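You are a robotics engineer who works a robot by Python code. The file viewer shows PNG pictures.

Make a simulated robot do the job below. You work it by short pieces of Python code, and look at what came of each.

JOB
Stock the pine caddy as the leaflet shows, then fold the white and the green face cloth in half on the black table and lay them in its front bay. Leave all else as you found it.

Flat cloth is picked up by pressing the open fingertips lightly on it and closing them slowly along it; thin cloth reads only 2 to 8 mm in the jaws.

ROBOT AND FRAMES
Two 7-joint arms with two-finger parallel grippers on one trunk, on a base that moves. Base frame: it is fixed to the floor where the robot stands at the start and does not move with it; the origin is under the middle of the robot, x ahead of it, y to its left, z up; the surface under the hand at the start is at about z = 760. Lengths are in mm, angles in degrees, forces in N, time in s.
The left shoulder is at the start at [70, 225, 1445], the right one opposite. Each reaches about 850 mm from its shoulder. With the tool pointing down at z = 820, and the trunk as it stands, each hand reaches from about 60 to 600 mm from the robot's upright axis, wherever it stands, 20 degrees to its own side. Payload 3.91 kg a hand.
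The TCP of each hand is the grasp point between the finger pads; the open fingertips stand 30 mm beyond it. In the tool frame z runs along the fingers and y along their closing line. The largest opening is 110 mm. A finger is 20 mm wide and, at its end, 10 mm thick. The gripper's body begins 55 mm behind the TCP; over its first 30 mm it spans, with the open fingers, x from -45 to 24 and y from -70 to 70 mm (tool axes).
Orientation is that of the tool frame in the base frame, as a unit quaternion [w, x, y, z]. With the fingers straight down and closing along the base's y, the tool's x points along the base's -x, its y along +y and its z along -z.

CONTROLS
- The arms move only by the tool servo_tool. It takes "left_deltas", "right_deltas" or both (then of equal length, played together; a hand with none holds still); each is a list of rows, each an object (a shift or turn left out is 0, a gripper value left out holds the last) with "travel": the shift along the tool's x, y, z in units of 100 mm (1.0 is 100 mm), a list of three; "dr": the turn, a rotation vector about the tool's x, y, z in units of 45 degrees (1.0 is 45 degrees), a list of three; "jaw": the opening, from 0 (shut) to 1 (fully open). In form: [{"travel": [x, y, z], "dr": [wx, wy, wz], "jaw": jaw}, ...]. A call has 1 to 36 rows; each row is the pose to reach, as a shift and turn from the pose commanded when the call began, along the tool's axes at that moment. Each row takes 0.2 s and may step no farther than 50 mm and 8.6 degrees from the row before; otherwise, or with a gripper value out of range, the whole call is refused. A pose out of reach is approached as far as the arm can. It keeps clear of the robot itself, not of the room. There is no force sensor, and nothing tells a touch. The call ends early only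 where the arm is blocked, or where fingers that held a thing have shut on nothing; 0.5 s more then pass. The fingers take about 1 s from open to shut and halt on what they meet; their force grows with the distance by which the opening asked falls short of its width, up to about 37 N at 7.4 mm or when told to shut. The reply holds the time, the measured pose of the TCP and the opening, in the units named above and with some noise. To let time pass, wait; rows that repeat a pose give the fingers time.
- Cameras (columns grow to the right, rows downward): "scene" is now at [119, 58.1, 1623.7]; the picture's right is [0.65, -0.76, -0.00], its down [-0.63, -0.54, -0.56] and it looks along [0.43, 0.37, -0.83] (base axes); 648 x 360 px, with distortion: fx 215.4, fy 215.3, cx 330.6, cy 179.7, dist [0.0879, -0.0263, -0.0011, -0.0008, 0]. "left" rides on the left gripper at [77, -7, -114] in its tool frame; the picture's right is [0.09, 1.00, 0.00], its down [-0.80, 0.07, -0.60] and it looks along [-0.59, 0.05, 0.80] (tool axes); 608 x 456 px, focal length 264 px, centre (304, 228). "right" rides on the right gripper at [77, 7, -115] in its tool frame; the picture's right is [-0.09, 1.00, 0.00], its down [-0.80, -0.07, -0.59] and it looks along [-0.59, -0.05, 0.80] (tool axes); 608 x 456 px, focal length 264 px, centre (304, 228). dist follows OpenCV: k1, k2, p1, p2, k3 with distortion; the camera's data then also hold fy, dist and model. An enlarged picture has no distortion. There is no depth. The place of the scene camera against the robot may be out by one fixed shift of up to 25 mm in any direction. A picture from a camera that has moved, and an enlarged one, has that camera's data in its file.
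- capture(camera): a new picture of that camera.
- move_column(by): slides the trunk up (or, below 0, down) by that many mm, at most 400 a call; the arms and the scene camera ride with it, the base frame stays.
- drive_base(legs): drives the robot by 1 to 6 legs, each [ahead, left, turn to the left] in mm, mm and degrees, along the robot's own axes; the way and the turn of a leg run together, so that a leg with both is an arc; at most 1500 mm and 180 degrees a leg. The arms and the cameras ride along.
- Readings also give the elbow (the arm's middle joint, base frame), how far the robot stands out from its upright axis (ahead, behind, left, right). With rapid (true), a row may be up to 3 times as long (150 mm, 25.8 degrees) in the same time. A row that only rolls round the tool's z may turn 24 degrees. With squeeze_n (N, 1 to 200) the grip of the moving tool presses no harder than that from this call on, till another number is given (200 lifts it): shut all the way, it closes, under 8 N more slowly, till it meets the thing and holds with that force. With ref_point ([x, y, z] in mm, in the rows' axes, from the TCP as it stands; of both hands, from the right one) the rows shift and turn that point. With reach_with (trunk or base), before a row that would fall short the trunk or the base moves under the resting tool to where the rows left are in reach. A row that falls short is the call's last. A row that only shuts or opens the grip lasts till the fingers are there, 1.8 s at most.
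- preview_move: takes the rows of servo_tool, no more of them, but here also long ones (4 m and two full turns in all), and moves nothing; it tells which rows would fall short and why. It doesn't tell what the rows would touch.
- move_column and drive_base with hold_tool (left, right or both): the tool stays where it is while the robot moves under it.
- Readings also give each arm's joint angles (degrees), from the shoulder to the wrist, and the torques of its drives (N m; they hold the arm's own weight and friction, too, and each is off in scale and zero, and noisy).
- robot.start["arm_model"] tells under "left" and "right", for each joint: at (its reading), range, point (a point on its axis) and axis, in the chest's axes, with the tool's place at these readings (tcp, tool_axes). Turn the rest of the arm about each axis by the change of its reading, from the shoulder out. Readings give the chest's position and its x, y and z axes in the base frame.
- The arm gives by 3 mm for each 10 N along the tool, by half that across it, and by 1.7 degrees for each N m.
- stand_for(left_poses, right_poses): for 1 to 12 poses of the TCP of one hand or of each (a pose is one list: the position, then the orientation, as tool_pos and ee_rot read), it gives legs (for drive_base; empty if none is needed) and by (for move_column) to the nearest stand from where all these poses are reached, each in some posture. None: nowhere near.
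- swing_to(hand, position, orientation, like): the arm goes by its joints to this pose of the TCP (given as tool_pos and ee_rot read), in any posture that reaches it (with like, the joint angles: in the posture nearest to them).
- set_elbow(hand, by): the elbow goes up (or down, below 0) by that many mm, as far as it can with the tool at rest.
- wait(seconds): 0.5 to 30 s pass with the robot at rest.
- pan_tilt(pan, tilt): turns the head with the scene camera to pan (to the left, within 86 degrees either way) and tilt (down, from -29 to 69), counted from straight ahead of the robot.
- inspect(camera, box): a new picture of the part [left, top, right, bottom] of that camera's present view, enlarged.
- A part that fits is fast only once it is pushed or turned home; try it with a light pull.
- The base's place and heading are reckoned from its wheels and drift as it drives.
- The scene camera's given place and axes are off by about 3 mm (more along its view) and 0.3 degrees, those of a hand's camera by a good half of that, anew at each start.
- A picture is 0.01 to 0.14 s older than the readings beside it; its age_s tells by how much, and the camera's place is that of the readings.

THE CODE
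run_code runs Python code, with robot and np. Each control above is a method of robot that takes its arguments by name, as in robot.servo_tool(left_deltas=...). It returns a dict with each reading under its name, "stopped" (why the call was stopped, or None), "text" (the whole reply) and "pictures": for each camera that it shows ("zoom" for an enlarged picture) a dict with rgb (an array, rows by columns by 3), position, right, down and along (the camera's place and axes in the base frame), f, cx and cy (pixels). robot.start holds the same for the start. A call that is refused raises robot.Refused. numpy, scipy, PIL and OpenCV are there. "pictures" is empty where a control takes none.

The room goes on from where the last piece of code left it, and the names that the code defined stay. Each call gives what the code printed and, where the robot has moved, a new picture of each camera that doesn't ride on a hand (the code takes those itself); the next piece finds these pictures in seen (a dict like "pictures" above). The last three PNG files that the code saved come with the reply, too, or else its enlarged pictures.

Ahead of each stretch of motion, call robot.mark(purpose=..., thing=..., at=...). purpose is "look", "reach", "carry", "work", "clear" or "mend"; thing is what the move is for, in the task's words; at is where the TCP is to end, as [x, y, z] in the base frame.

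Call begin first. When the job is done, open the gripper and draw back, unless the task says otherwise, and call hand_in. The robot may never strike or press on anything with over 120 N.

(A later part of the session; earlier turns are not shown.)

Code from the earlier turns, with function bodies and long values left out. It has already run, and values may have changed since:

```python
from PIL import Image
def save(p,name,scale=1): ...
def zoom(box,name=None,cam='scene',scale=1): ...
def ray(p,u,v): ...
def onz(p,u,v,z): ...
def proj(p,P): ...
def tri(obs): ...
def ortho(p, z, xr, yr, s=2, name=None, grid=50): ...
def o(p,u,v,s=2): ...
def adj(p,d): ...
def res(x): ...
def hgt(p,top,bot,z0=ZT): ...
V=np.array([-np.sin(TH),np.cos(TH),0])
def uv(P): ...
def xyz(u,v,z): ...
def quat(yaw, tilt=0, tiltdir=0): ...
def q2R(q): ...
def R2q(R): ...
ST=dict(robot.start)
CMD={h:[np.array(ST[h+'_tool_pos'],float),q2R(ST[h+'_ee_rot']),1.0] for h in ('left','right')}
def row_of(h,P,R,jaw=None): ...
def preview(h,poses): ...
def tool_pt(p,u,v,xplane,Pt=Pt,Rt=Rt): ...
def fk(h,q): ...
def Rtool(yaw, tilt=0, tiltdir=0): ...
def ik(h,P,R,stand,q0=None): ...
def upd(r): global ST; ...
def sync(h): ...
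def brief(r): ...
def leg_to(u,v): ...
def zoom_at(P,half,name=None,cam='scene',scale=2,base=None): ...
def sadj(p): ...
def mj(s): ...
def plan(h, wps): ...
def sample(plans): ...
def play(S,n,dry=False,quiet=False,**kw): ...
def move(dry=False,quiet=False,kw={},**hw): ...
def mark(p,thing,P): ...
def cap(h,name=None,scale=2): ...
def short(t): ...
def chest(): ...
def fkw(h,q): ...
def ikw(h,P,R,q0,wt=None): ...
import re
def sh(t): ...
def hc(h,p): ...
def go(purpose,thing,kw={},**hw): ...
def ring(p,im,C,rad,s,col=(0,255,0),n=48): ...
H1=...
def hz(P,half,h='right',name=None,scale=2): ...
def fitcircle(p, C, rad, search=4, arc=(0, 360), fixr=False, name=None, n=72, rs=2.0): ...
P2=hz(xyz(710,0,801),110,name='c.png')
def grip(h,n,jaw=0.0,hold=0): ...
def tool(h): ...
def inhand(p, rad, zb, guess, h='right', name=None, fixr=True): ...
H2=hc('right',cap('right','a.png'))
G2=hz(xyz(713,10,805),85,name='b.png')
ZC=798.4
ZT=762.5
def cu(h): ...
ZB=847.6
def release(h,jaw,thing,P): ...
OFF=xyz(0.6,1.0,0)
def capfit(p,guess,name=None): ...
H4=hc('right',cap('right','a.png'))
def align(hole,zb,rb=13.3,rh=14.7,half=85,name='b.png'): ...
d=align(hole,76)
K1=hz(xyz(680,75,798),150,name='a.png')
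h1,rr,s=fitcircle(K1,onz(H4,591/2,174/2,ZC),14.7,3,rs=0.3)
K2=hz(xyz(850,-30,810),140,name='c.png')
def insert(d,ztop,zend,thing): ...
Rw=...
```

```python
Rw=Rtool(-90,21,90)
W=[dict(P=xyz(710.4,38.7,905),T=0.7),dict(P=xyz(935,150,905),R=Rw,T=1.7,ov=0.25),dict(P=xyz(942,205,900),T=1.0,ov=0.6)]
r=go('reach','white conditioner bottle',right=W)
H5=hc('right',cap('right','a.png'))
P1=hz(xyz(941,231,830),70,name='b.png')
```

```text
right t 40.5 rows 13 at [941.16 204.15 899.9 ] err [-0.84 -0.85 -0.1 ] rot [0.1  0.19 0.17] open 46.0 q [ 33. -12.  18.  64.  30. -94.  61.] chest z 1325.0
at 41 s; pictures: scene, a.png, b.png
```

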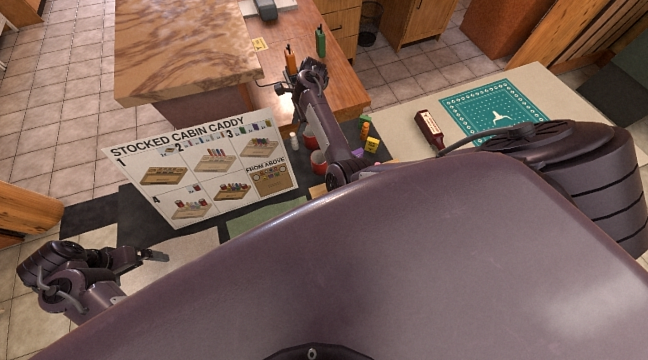

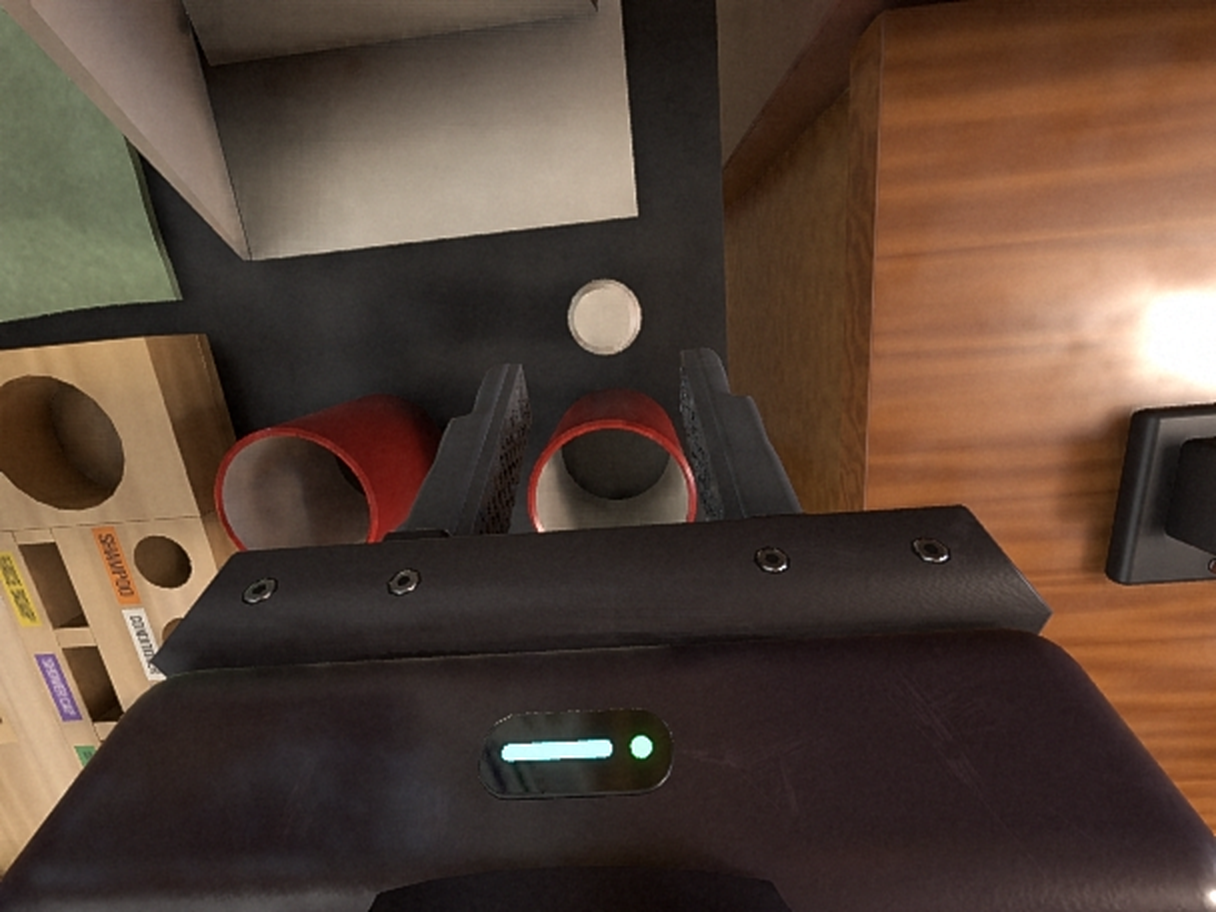

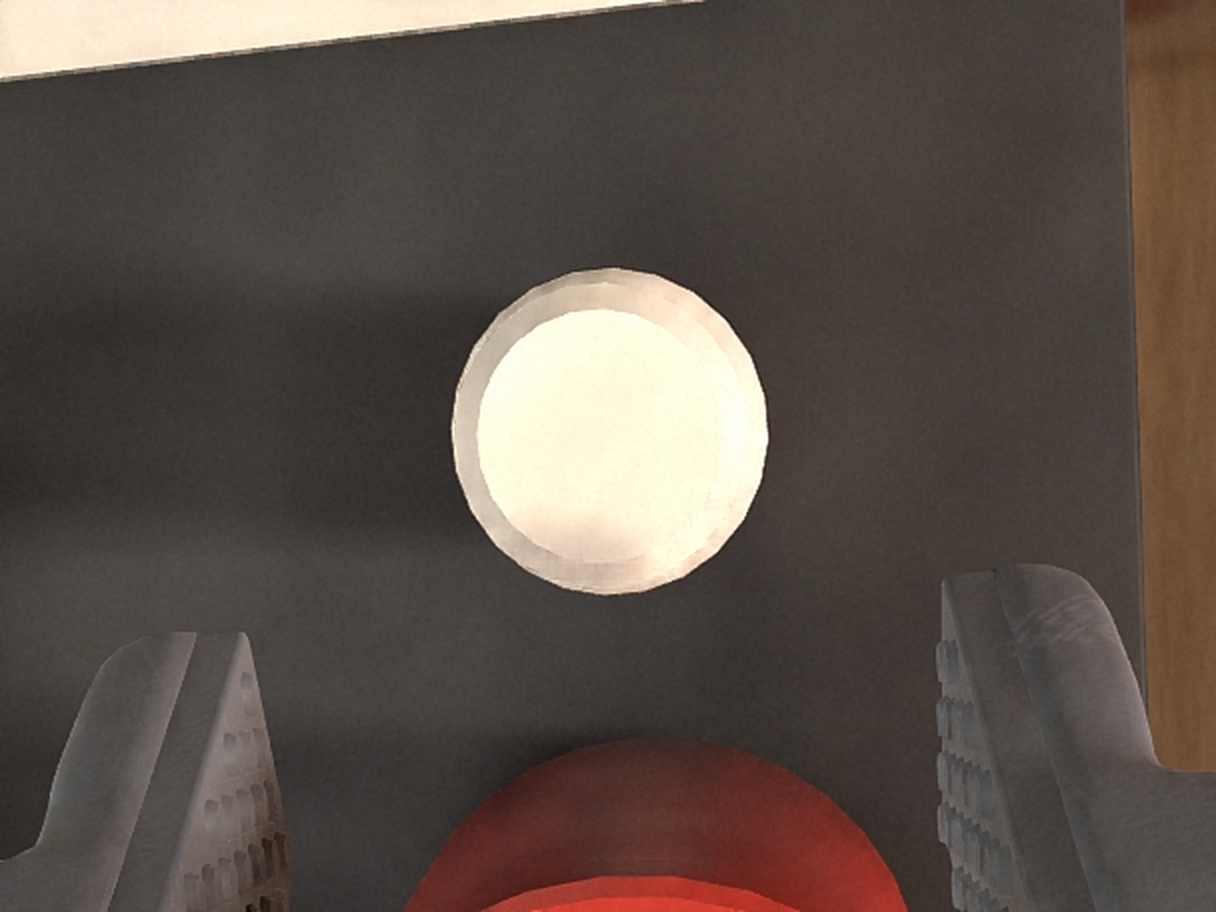

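```python
Cw,rr,s=fitcircle(P1,onz(P1,610/2,431/2,829),13.3,1.5,rs=0.6); print(uv(Cw),rr, uv(onz(P1,599/2,436/2,ZB)))
print('leaflet foot',uv(onz(H5,247/2,260/2,ZT)),uv(onz(H5,637/2,216/2,ZT)),'strut',uv(onz(H5,215/2,65/2,ZT)))
Cc2,rr,s=fitcircle(H5,xyz(939,165,845),32,5,arc=(0,180)); print('cup2',uv(Cc2),rr)
w=uv(Cw); Pg=xyz(w[0],w[1]-6,837)+OFF
h1t=h1*[1,1,0]-6*V+OFF
ps=[(Pg,Rw),(Pg+xyz(8,-7,60),Rw),(Pg+xyz(5,-25,97),Rw),(xyz(850,125,925),Rw),(h1t+[0,0,912],Rw),(h1t+[0,0,885],Rw),(h1t+[0,0,845],Rw),(h1t+xyz(0,-10,900),Rw)]
t=preview('right',ps); print(sh(t))
if 'short' not in t:
    r=go('reach','white conditioner bottle',right=[dict(P=Pg,T=1.3)])
    G0w=hz(np.array(ST['right_tool_pos'])+[0,0,-10],110,name='a.png')
    grip('right',10)
    G1w=hz(np.array(ST['right_tool_pos'])+[0,0,-10],110,name='b.png'); G1wT=tool('right')
```

```text
[941.2  232.72 829.  ] 13.6 [941.18 232.89 847.6 ]
leaflet foot [765.47 273.39 762.5 ] [957.49 276.87 762.5 ] strut [772.85 355.5  762.5 ]
cup2 [940.31 162.33 845.  ] 31.6
row 7 row 7: the arm would meet the robot's body
at 41 s; pictures: scene
```

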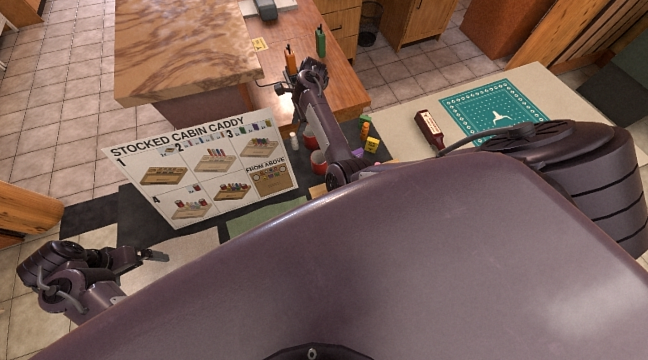

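```python
good=None
for tilt in (17,15,13):
    Rw=Rtool(-90,tilt,90); dv=16*np.tan(np.radians(tilt))
    Pg=xyz(w[0],w[1]-dv,838)+OFF; h1t=h1*[1,1,0]-dv*V+OFF
    res_=[]
    for yaw in (-95,-90,-85,-80):
        R2=Rtool(yaw,tilt,yaw+180)
        ps=[(Pg,Rw),(Pg+xyz(10,-9,55),Rw),(Pg+xyz(8,-28,97),Rw),(xyz(850,125,925),R2),(h1t+[0,0,912],R2),(h1t+[0,0,885],R2),(h1t+[0,0,838],R2),(h1t+xyz(0,-10,900),R2)]
        res_.append(sh(preview('right',ps))[:12])
    print(tilt,res_)
```

```text
17 ['every row is', 'every row is', 'every row is', 'every row is']
15 ['every row is', 'every row is', 'every row is', 'every row is']
13 ['every row is', 'every row is', 'every row is', 'every row is']
at 41 s; pictures: scene
```

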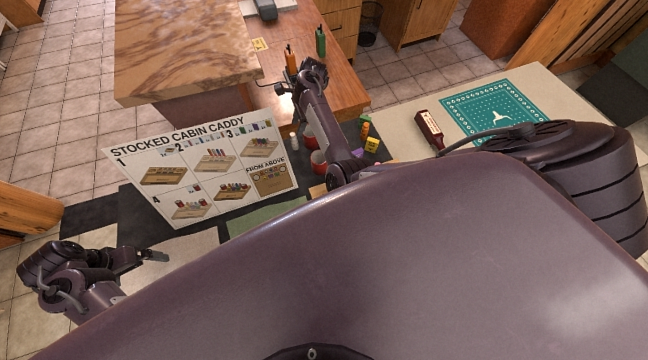

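```python
Rw=Rtool(-90,17,90); dv=16*np.tan(np.radians(17)); Pg=xyz(w[0],w[1]-dv,838)+OFF
r=go('reach','white conditioner bottle',right=[dict(P=Pg,R=Rw,T=1.3)])
if r:
    G0w=hz(np.array(ST['right_tool_pos'])+[0,0,-10],110,name='a.png')
    grip('right',10)
    G1w=hz(np.array(ST['right_tool_pos'])+[0,0,-10],110,name='b.png'); G1wT=tool('right')
    C,rr,s=capfit(G1w,Cw); print('cap',uv(C),rr,uv(C-G1wT[0]))
```

```text
right t 42.2 rows 7 at [941.54 227.27 838.  ] err [-0.26 -1.56  0.  ] rot [0.09 0.2  0.12] open 46.0 q [ 35. -13.  19.  52.  28. -81.  63.] chest z 1325.0
grip right t 44.2 26.0 [941.58 227.36 838.7 ] None
cap [941.55 232.18 845.6 ] 11.549999999999999 [-0.03  4.82  6.9 ]
at 44 s; pictures: scene, a.png, b.png
```

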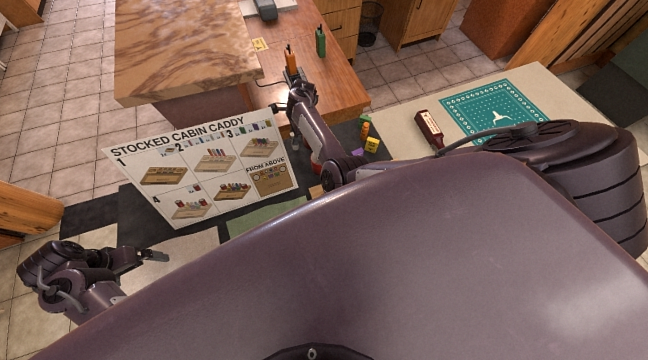

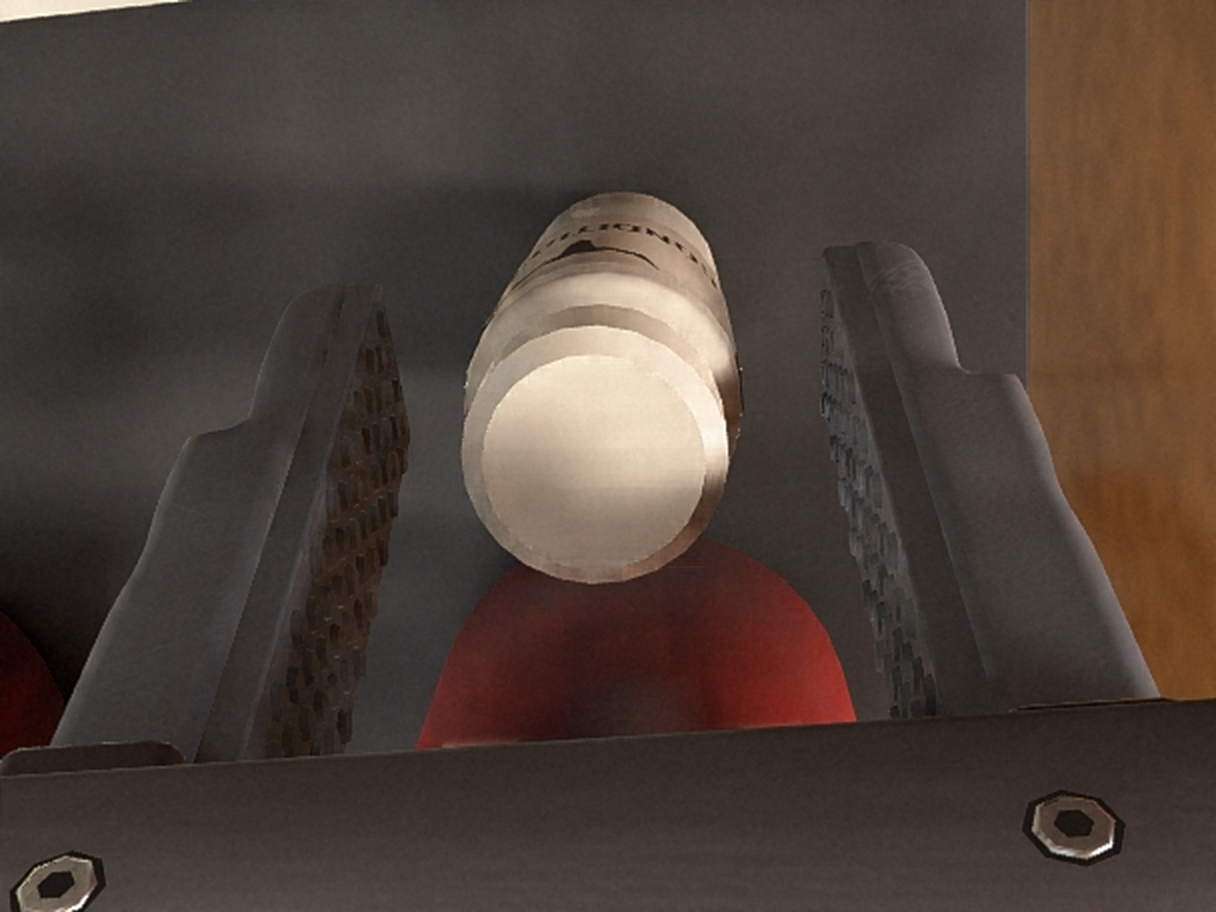

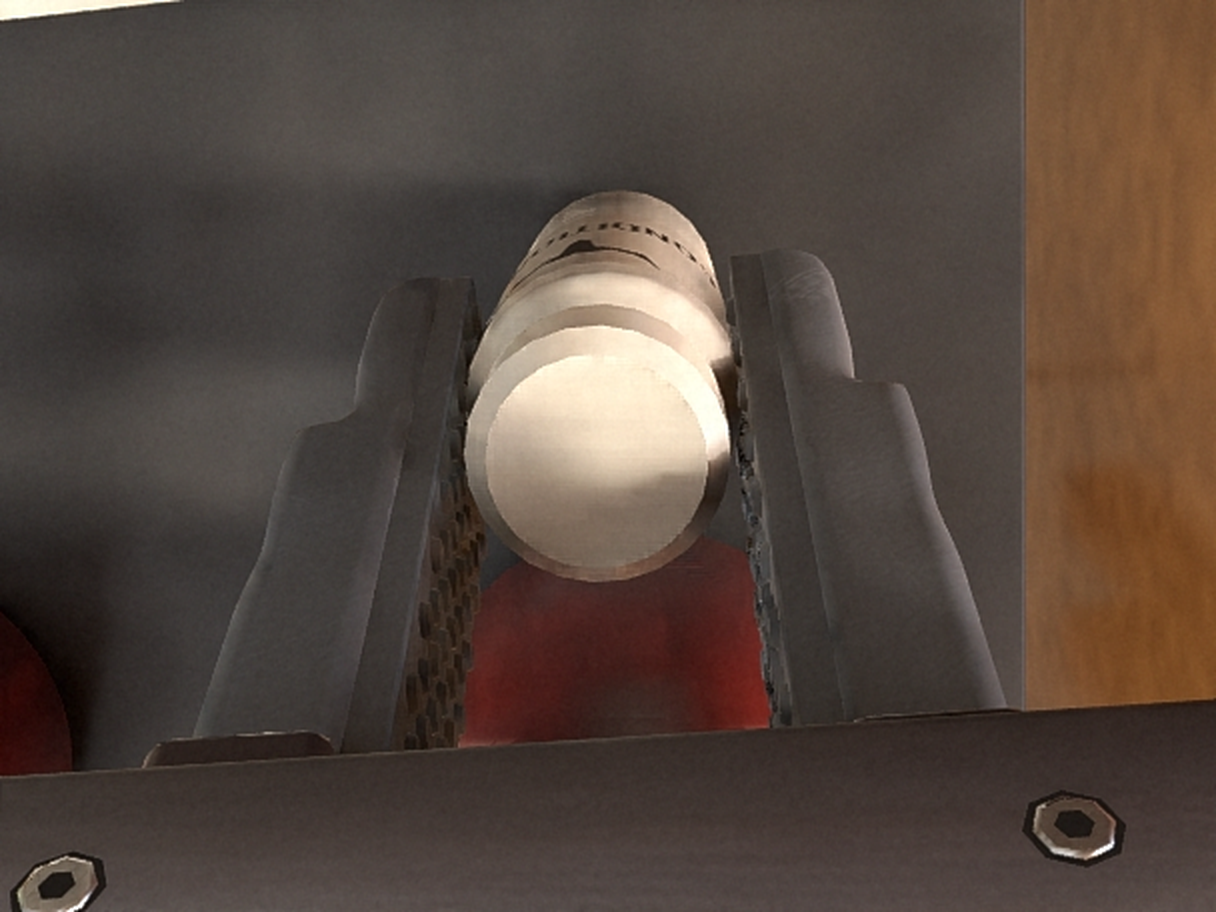

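```python
h1t=h1*[1,1,0]-4.8*V+OFF
W=[dict(P=Pg+xyz(10,-14,100),T=1.1),dict(P=xyz(935,140,936),T=1.0,ov=0.3),dict(P=h1t+[0,0,925],T=1.6,ov=0.55),dict(P=h1t+[0,0,886],T=0.7,ov=0.35)]
r=go('carry','white conditioner bottle',right=W)
if r:
    H6=hc('right',cap('right','a.png'))
    p=hz(h1+[0,0,10],85)
    Ch,r1,s=fitcircle(p,h1,14.7,3,arc=(10,170),rs=0.3)
    Cb,r2=inhand(p,13.3,76.2,4.8*V)
    Ct,r3,s=fitcircle(p,tool('right')[0]+xyz(0,4.8,6.9),11.5,3,rs=0.3)
    im=Image.fromarray(p['rgb'].astype(np.uint8)).resize((1216,912),Image.LANCZOS); ring(p,im,Ch,r1,2); ring(p,im,Cb,r2,2,(255,0,0)); ring(p,im,Ct,r3,2,(0,0,255)); im.save('b.png')
    print(uv(Ch),r1,uv(Cb),uv(Ct))
    print(sh(preview('right',[(h1t+[0,0,846],Rw)])))
```

```text
right t 48.1 rows 17 at [708.97  78.79 886.6 ] err [-0.72 -1.92  0.6 ] rot [0.08 0.03 0.19] open 26.0 q [ -11.   -9.   16.  114.   42. -107.   42.] chest z 1325.1
[708.25  82.04 798.4 ] 14.299999999999999 [708.69  84.32 810.4 ] [709.04  83.46 893.5 ]
every row is in reach
at 48 s; pictures: scene, a.png, b.png
```

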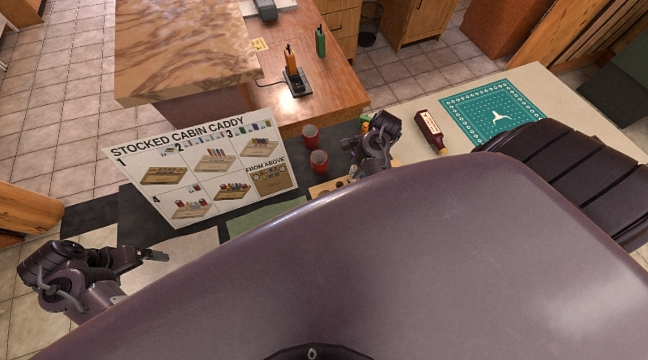

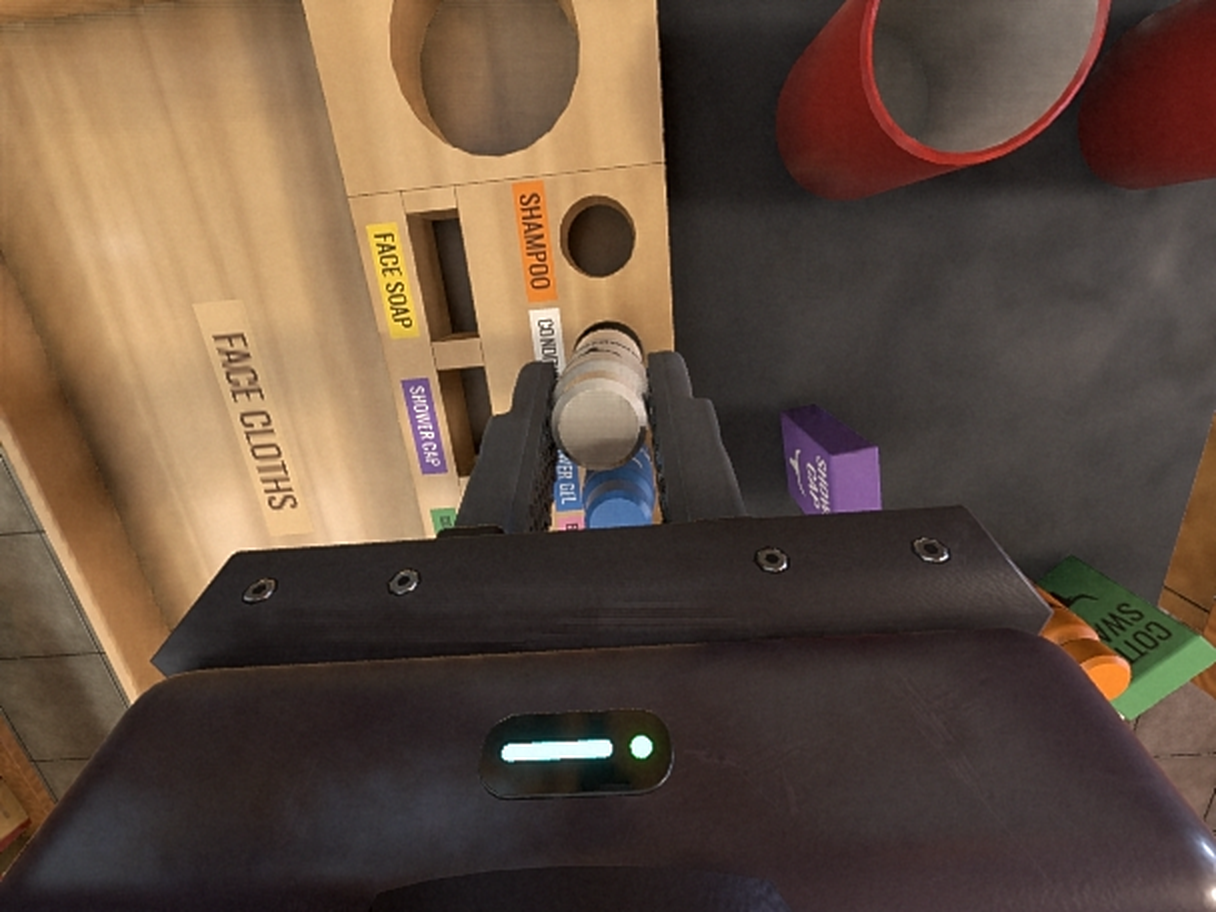

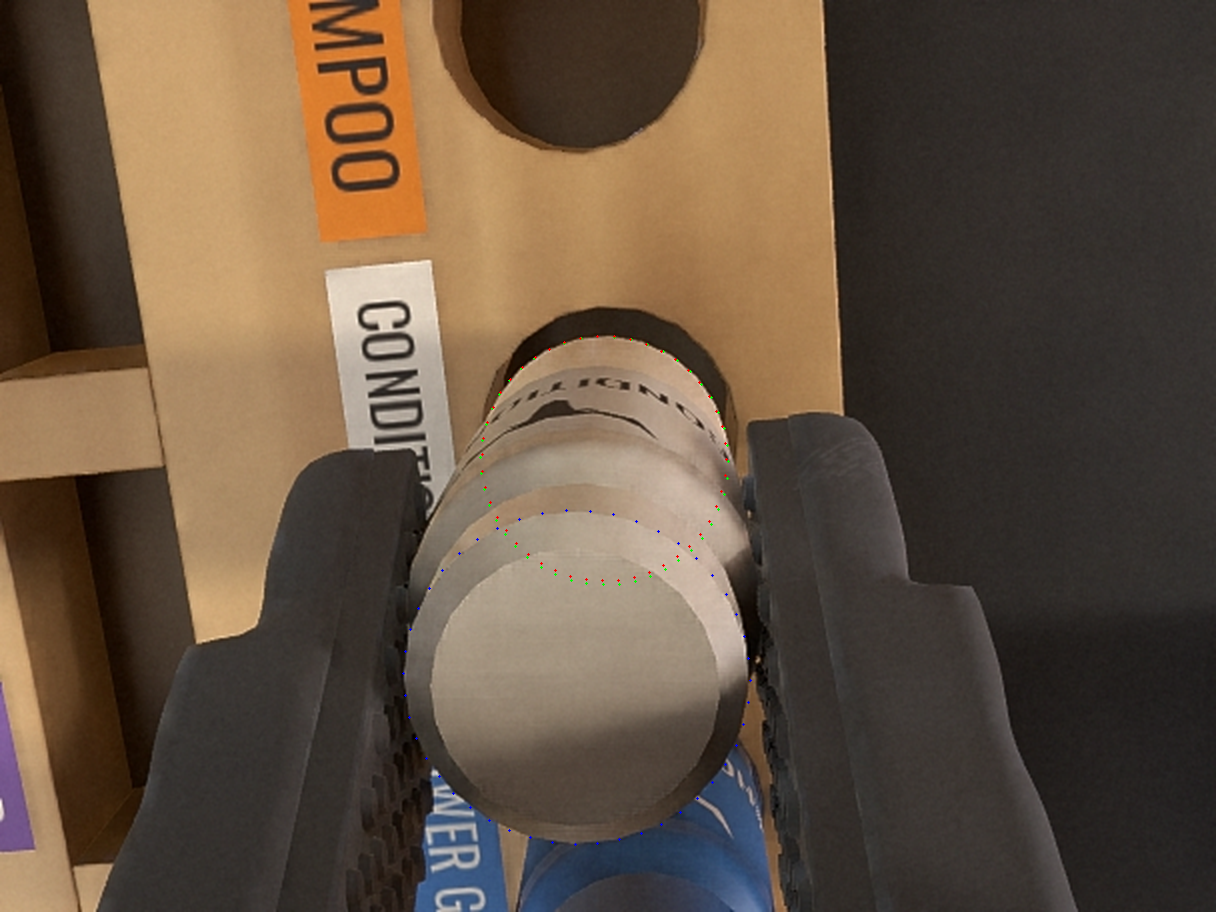

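```python
Ch,r1,s=fitcircle(p,h1,14.7,1.0,arc=(20,160),fixr=True); print('h1',uv(Ch),'near edge',uv(onz(p,610/2,307/2,ZC)))
K3=hz(xyz(680,150,798),130,name='a.png')
h0,rr,s=fitcircle(K3,onz(H6,598/2,236/2,ZC),14.7,2,rs=0.2); print('h0',uv(h0),rr)
cL,rr,s=fitcircle(K3,xyz(674.5,193.5,ZC),33.1,3,rs=0.6,arc=(150,390)); print('cupL hole',uv(cL),rr)
Cc1,rr,s=fitcircle(H6,xyz(817,170,845),32,5,arc=(170,370)); print('cup1',uv(Cc1),rr)
d=(Ch-Cb)*[1,1,0]; print(uv(d))
if np.linalg.norm(d)<2:
    r=insert(d*0.9+0.2*V,881,846.8,'white conditioner bottle')
    G3=hz(np.array(ST['right_tool_pos'])+[0,0,-25],110,name='b.png')
```

```text
h1 [709.09  84.82 798.4 ] near edge [710.28  99.5  798.4 ]
h0 [708.42 130.75 798.4 ] 14.6
cupL hole [674.85 194.22 798.4 ] 33.0
cup1 [816.27 169.72 845.  ] 31.3
[ 0.4  0.5 -0. ]
right t 50.2 rows 7 at [709.04  79.61 847.4 ] err [-1.01 -1.75  0.6 ] rot [0.08 0.03 0.19] open 26.0 q [  -9.  -10.   16.  106.   55. -102.   29.] chest z 1325.0
at 50 s; pictures: scene, a.png, b.png
```

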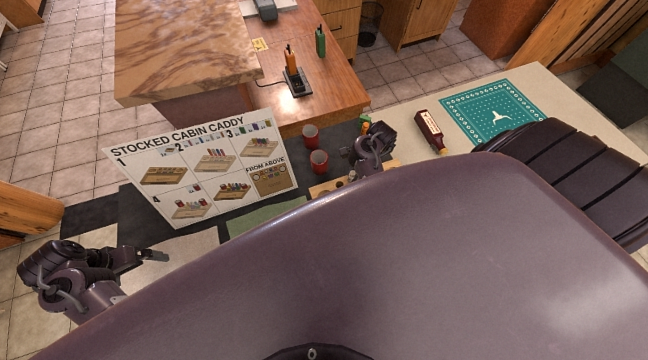

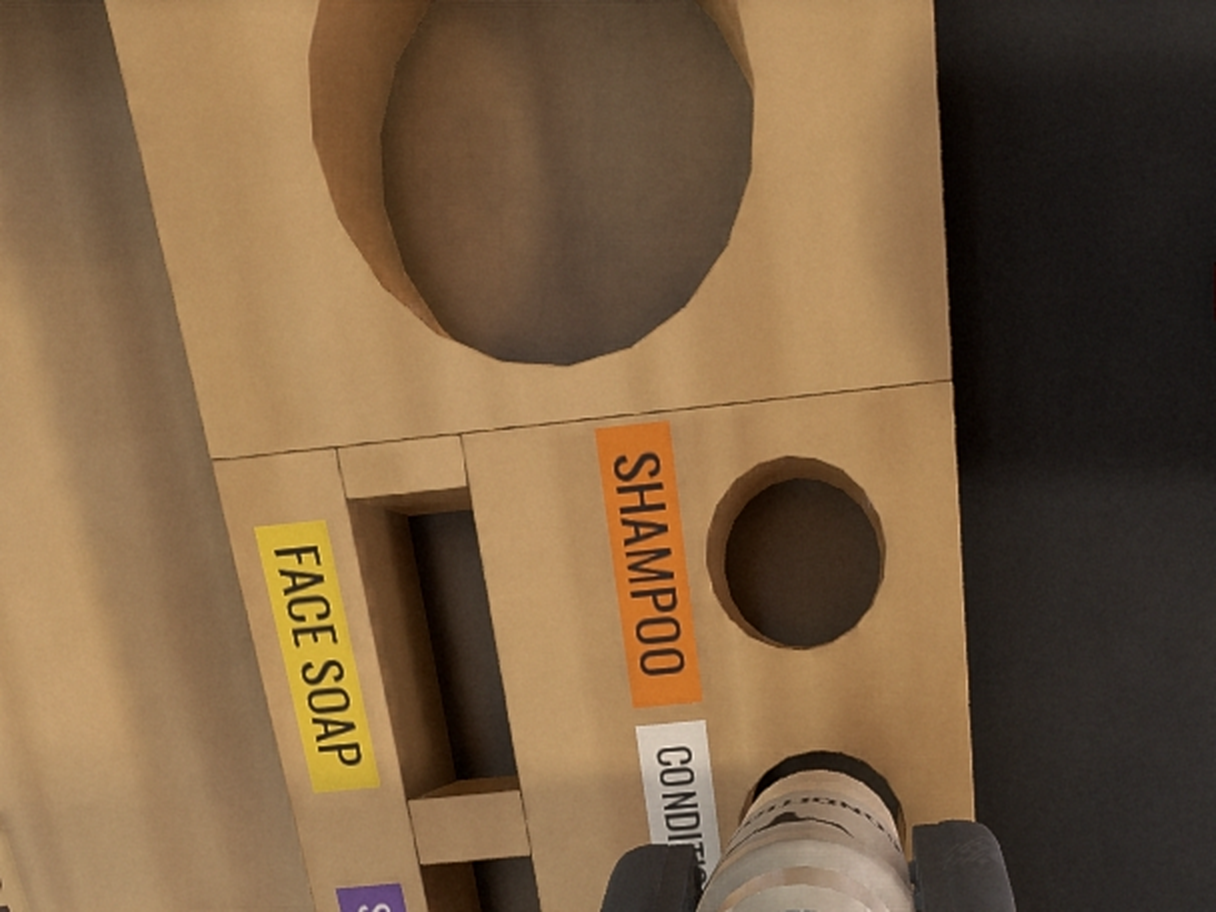

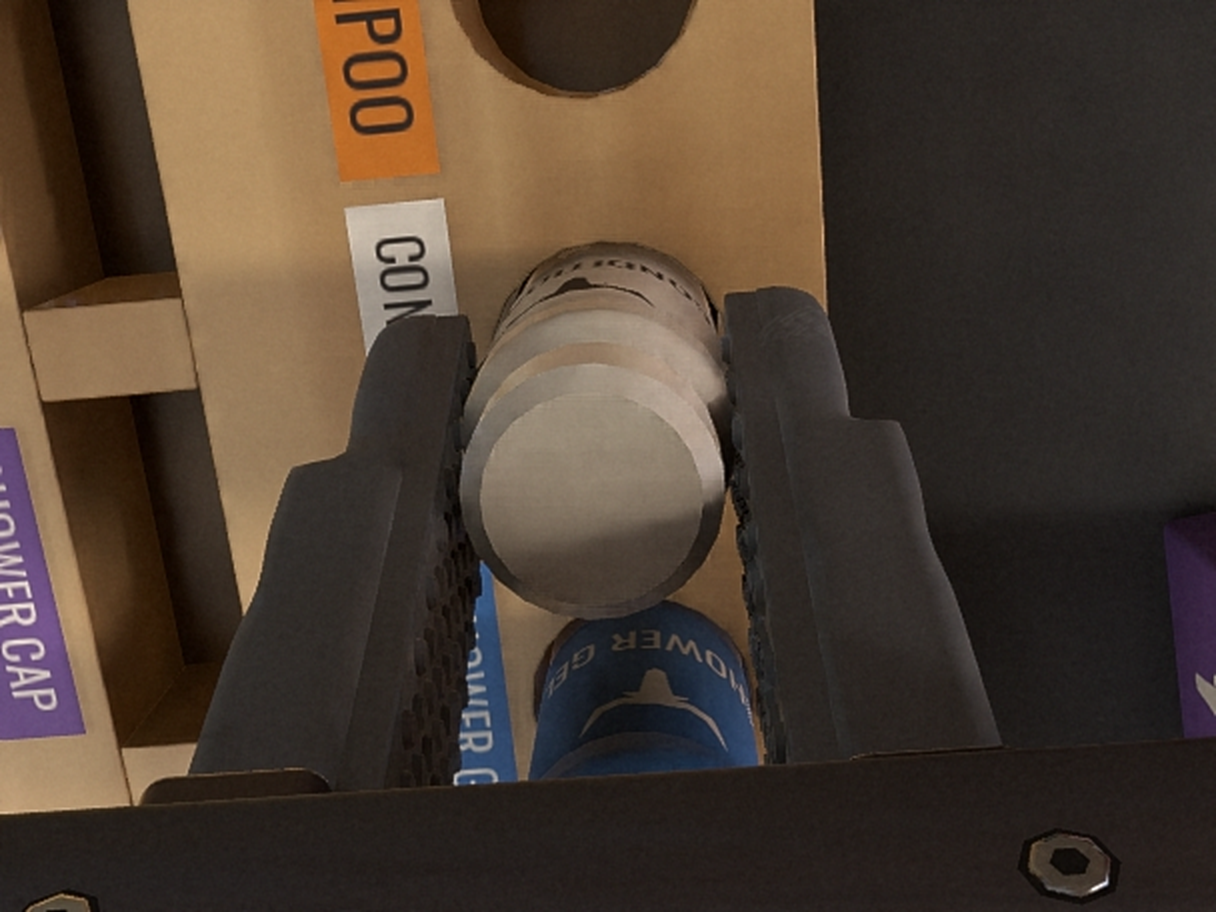

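```python
release('right',0.39,'white conditioner bottle',CMD['right'][0])
Co=onz(K2,935/2,638/2,ZB); print('orange',uv(Co), uv(tri([o(K2,935,638),o(H1,543,440)])[0]))
for nm,obs in [('purple top',[o(K2,532,115),o(P2,703,92)]),('purple top2',[o(K2,508,369),o(P2,892,441)]),('yellow top',[o(K2,645,548),o(H2,976,390)]),('green top',[o(K2,955,701),o(H2,1134,480)])]:
    X,e=tri(obs); print(nm,uv(X),np.round(e,2))
b=uv(Co); Ro=Rtool(-78)
r=go('reach','orange shampoo bottle',right=[dict(P=CMD['right'][0]+xyz(0,-5,58),T=0.7),dict(P=xyz(b[0],b[1],900)+OFF,R=Ro,T=1.7,ov=0.25)])
if r:
    H7=hc('right',cap('right','a.png'))
    P1=hz(xyz(b[0],b[1],815),130)
    C,rr,s=capfit(P1,Co,'b.png'); print('orange top',uv(C),rr)
```

```text
open 51.0 42.9
orange [892.37 -47.54 847.6 ] [893.99 -48.77 846.12]
purple top [808.07  48.28 825.56] [0.36 0.36]
purple top2 [813.98   3.66 826.83] [0.12 0.12]
yellow top [849.92 -40.26 826.43] [0.09 0.09]
green top [930.6  -90.87 826.29] [0.27 0.27]
right t 53.6 rows 11 at [892.55 -49.   900.3 ] err [-0.42 -2.46  0.3 ] rot [-0.09 -0.08 -0.06] open 42.9 q [  21.   12.   14.   75.   39. -100.   32.] chest z 1324.9
orange top [891.58 -47.38 845.6 ] 11.549999999999999
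at 54 s; pictures: scene, a.png, b.png
```

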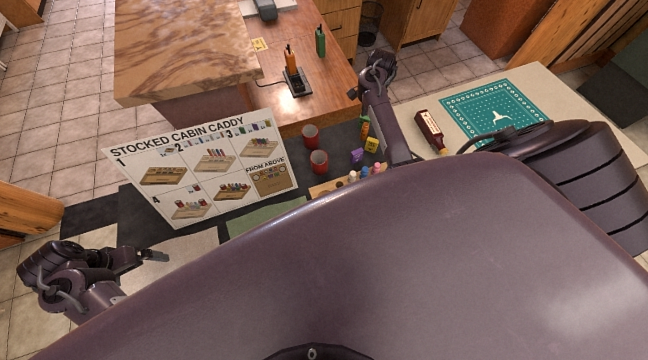

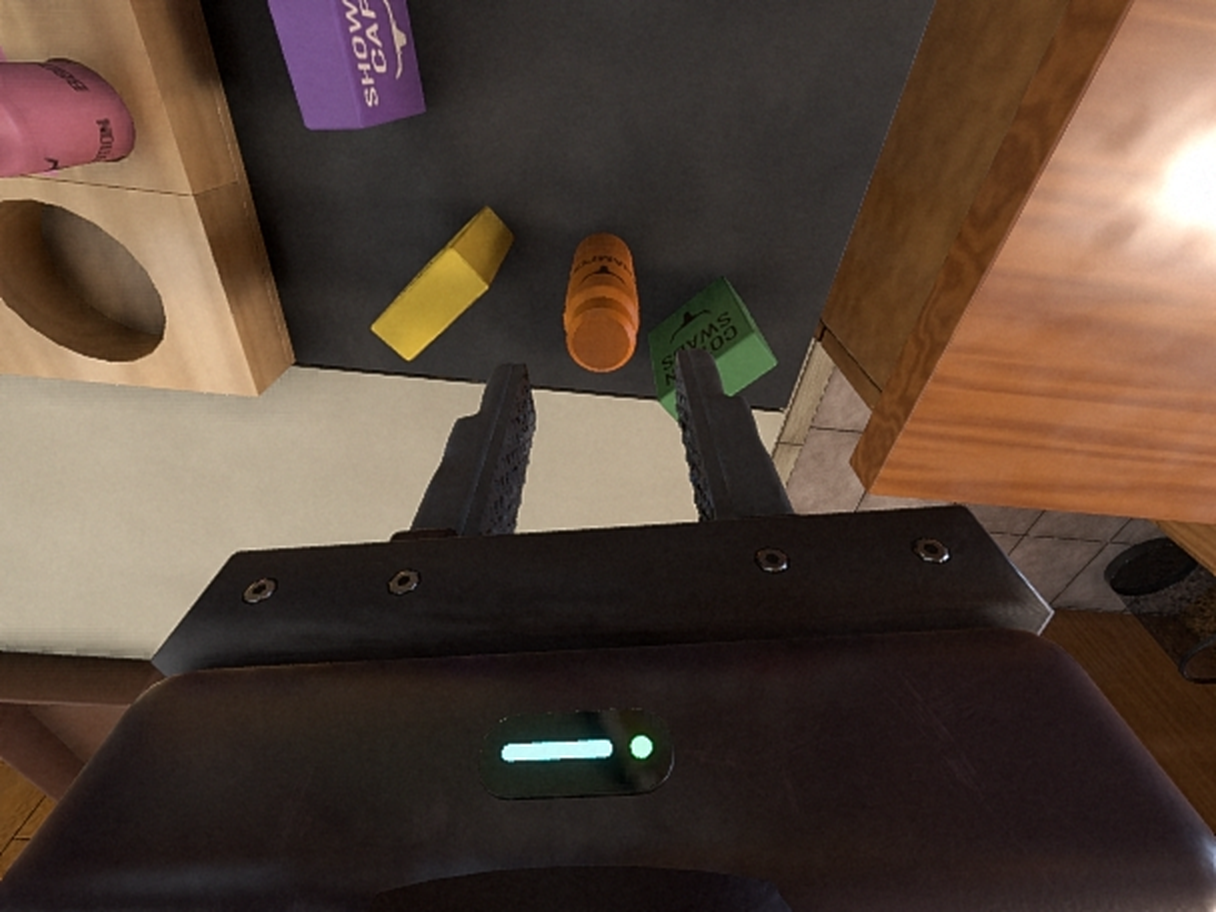

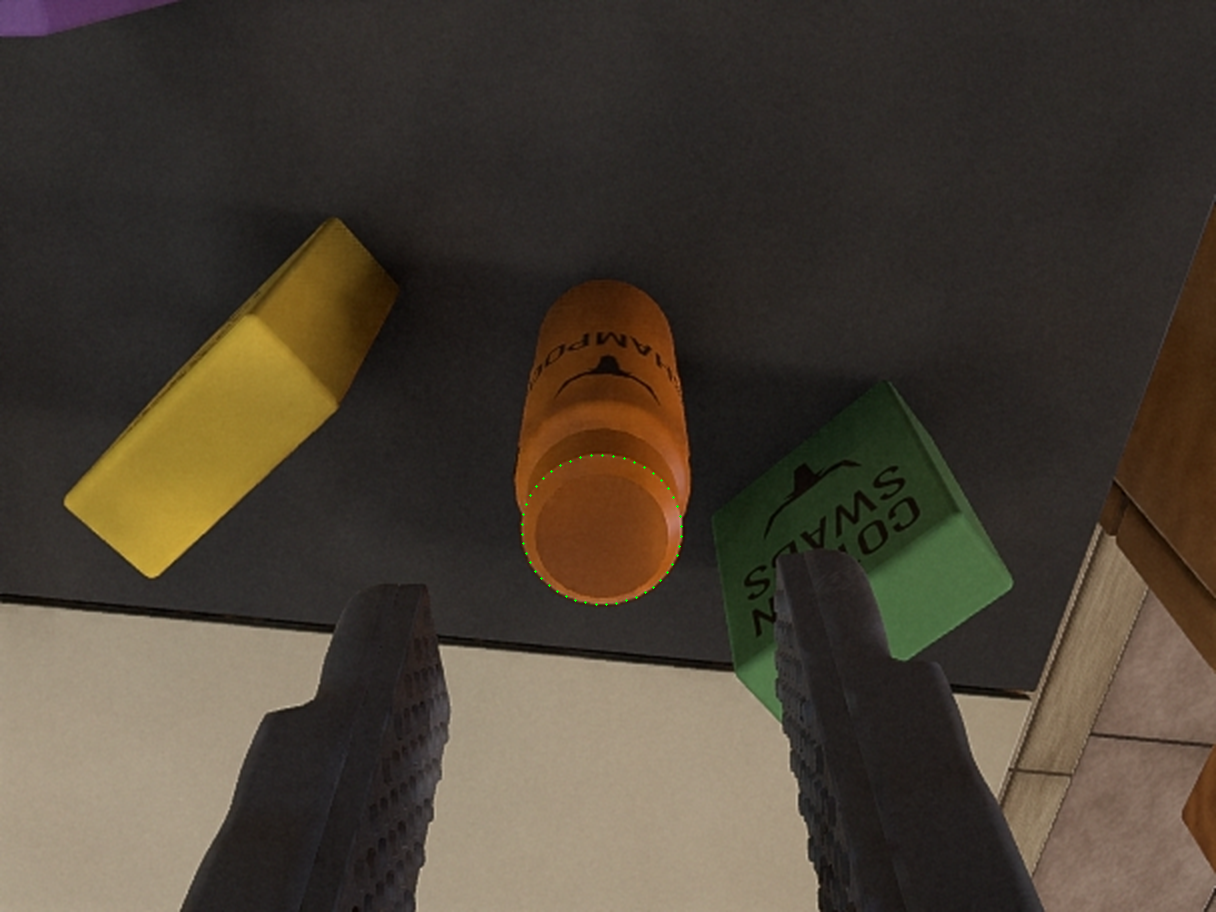

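```python
def off(h='right'): return (CMD[h][0]-np.array(ST[h+'_tool_pos']))*[1,1,0]
Py=P1; ZX=826.7
yc=[uv(onz(Py,a/2,b_/2,ZX)) for a,b_ in [(253,314),(338,405),(152,579),(64,503)]]; print('yellow',np.array(yc),np.mean(yc,0))
gc=[uv(onz(Py,a/2,b_/2,ZX)) for a,b_ in [(963,508),(1014,585),(735,672)]]; print('green',np.array(gc))
b=uv(C); OFF=off()
r=go('reach','orange shampoo bottle',right=[dict(P=xyz(b[0],b[1],838)+OFF,T=1.0)])
grip('right',10)
hole=h0*[1,1,0]
r=go('carry','orange shampoo bottle',right=[dict(P=xyz(b[0],b[1],928)+OFF,T=0.9),dict(P=xyz(790,95,928),R=Rtool(-90),T=1.4,ov=0.4),dict(P=hole+[0,0,915]+OFF,T=1.2,ov=0.8),dict(P=hole+[0,0,886]+OFF,T=0.7,ov=0.35)])
def align(hole,zb,rb=13.3,rh=14.7,half=85,name='b.png',srch=1.2):
    p=hz(hole*[1,1,0]+[0,0,805]+8*V,half)
    Ch,r1,s=fitcircle(p,hole*[1,1,0]+[0,0,ZC],rh,srch,arc=(15,165),fixr=True)
    Cb,r2=inhand(p,rb,zb,np.zeros(3))
    im=Image.fromarray(p['rgb'].astype(np.uint8)).resize((1216,912),Image.LANCZOS); ring(p,im,Ch,r1,2); ring(p,im,Cb,r2,2,(255,255,0)); im.save(name)
    d=(Ch-Cb)*[1,1,0]; print('hole',uv(Ch),r1,'thing',uv(Cb),r2,'shift',uv(d)); return d
if r: d=align(hole,76)
```

```text
yellow [[838.45 -28.28 826.7 ]
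 [850.48 -40.15 826.7 ]
 [819.65 -72.95 826.7 ]
 [807.17 -61.14 826.7 ]] [828.94 -50.63 826.7 ]
green [[948.91 -44.77 826.7 ]
 [961.17 -56.88 826.7 ]
 [918.25 -78.85 826.7 ]]
right t 55.6 rows 5 at [891.05 -46.59 838.4 ] err [-0.95 -1.67  0.4 ] rot [ 0.09  0.08 -0.01] open 42.9 q [ 22.   7.  20.  66.  37. -89.  31.] chest z 1324.9
grip right t 57.4 26.0 [891.97 -46.06 837.9 ] None
right t 60.7 rows 14 at [707.64 132.49 886.2 ] err [-1.21 -0.72  0.2 ] rot [ 0.23 -0.12  0.13] open 26.0 q [ -10.   18.  -22.  114.   59. -105.   67.] chest z 1324.4
hole [708.39 130.66 798.4 ] 14.7 thing [707.79 132.02 810.2 ] 13.3 shift [ 0.6  -1.36 -0.  ]
at 61 s; pictures: scene, b.png
```

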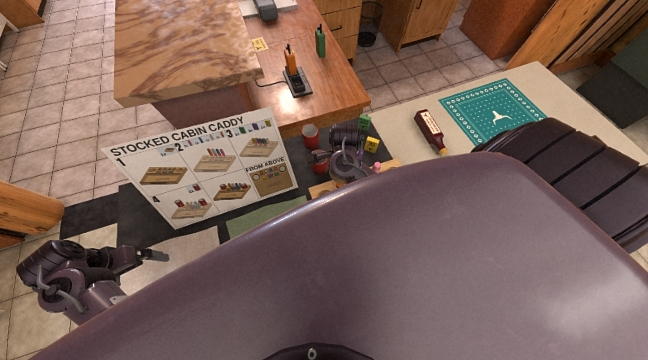

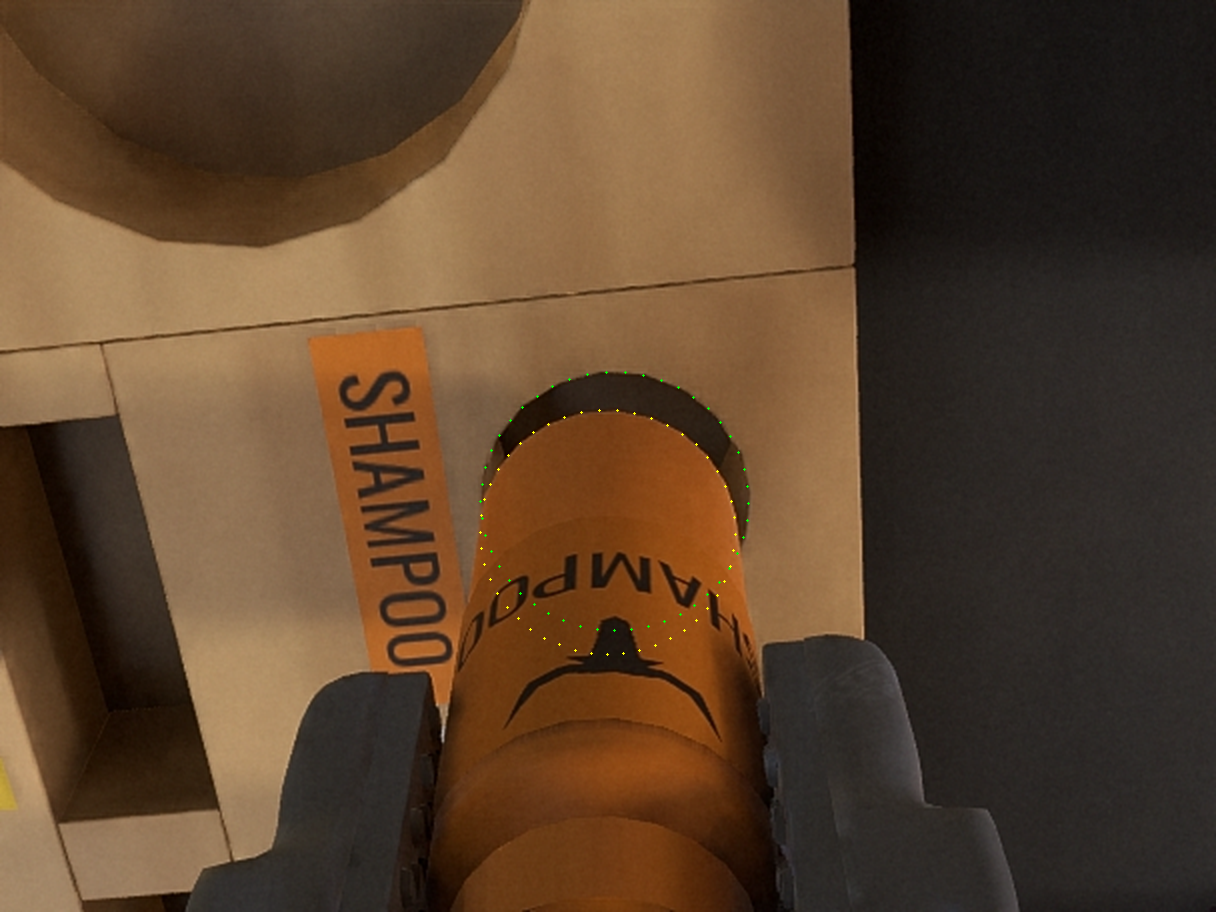

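```python
r=insert(d*0.9,881,846.3,'orange shampoo bottle')
G3=hz(np.array(ST['right_tool_pos'])+[0,0,-25],110,name='b.png')
s1c=np.array([uv(onz(K1,a/2,b_/2,ZC)) for a,b_ in [(347,396),(463,385),(533,657),(434,665)]]); print('purple slot',s1c,s1c.mean(0))
s0c=np.array([uv(onz(K3,a/2,b_/2,ZC)) for a,b_ in [(346,499),(468,487),(520,789),(408,800)]]); print('yellow slot',s0c,s0c.mean(0))
print('green slot',[uv(onz(K1,a/2,b_/2,ZC)) for a,b_ in [(450,719),(546,711)]],[uv(onz(G2,a/2,b_/2,ZC)) for a,b_ in [(50,329),(170,766),(3,780)]])
```

```text
right t 62.4 rows 7 at [708.67 130.87 847.3 ] err [-0.72 -1.11  1.  ] rot [ 0.23 -0.12  0.13] open 26.0 q [-11.  10. -17. 108.  60. -97.  59.] chest z 1325.1
purple slot [[637.26  85.3  798.4 ]
 [657.32  85.26 798.4 ]
 [657.72  36.9  798.4 ]
 [637.97  36.96 798.4 ]] [647.57  61.11 798.4 ]
yellow slot [[636.34 145.24 798.4 ]
 [656.54 145.33 798.4 ]
 [657.18  97.19 798.4 ]
 [637.16  96.85 798.4 ]] [646.81 121.15 798.4 ]
green slot [array([637.84,  25.38, 798.4 ]), array([657.64,  25.43, 798.4 ])] [array([657.68,  25.47, 798.4 ]), array([658.56, -23.04, 798.4 ]), array([638.67, -23.11, 798.4 ])]
at 62 s; pictures: scene, b.png
```

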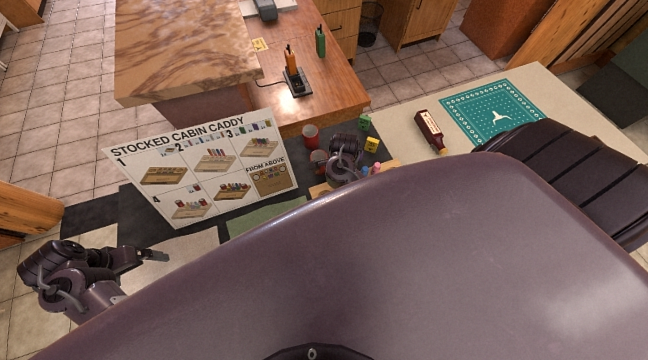

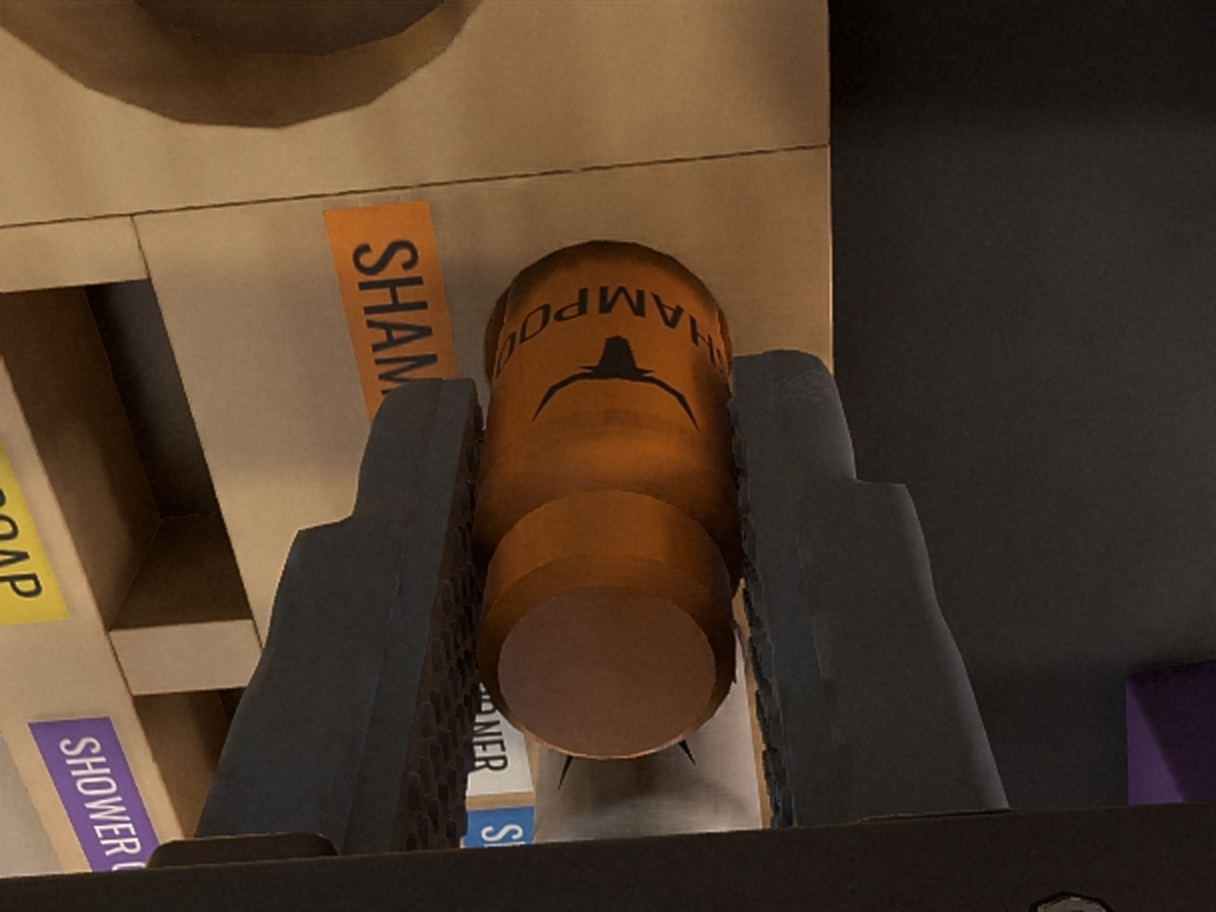

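```python
release('right',0.39,'orange shampoo bottle',CMD['right'][0])
OFF=xyz(0.7,1.2,0); Rs=Rtool(-89.3); Rg=Rtool(-132)
slots={'green':xyz(648.2,1.2,0),'purple':xyz(647.6,61.1,0),'yellow':xyz(646.8,121.2,0)}
Pgr=xyz(939.7,-67.9,0)
ps=[(xyz(709,131,905),Rtool(-90)),(Pgr+[0,0,885],Rg),(Pgr+[0,0,828],Rg),(Pgr+[0,0,928],Rg),(xyz(700,-10,930),Rs),(slots['green']+[0,0,925],Rs),(slots['green']+[0,0,835],Rs),(slots['green']+[0,0,900],Rs)]
t=preview('right',ps); print(sh(t))
if 'short' not in t:
    r=go('reach','green cotton swabs carton',right=[dict(P=CMD['right'][0]+[0,0,57],T=0.7),dict(P=Pgr+[0,0,900]+OFF,R=Rg,jaw=0.33,T=2.0,ov=0.25),dict(P=Pgr+[0,0,880]+OFF,T=0.7,ov=0.6)])
    if r:
        H8=hc('right',cap('right','a.png')); P1=hz(Pgr+[0,0,805],90,name='b.png')
```

```text
open 63.2 42.9
every row is in reach
right t 66.4 rows 14 at [940.71 -67.65 879.7 ] err [ 0.31 -0.95 -0.3 ] rot [ 0.05  0.25 -0.09] open 36.9 q [ 37.  12.  18.  50.  51. -88.  71.] chest z 1325.1
at 66 s; pictures: scene, a.png, b.png
```

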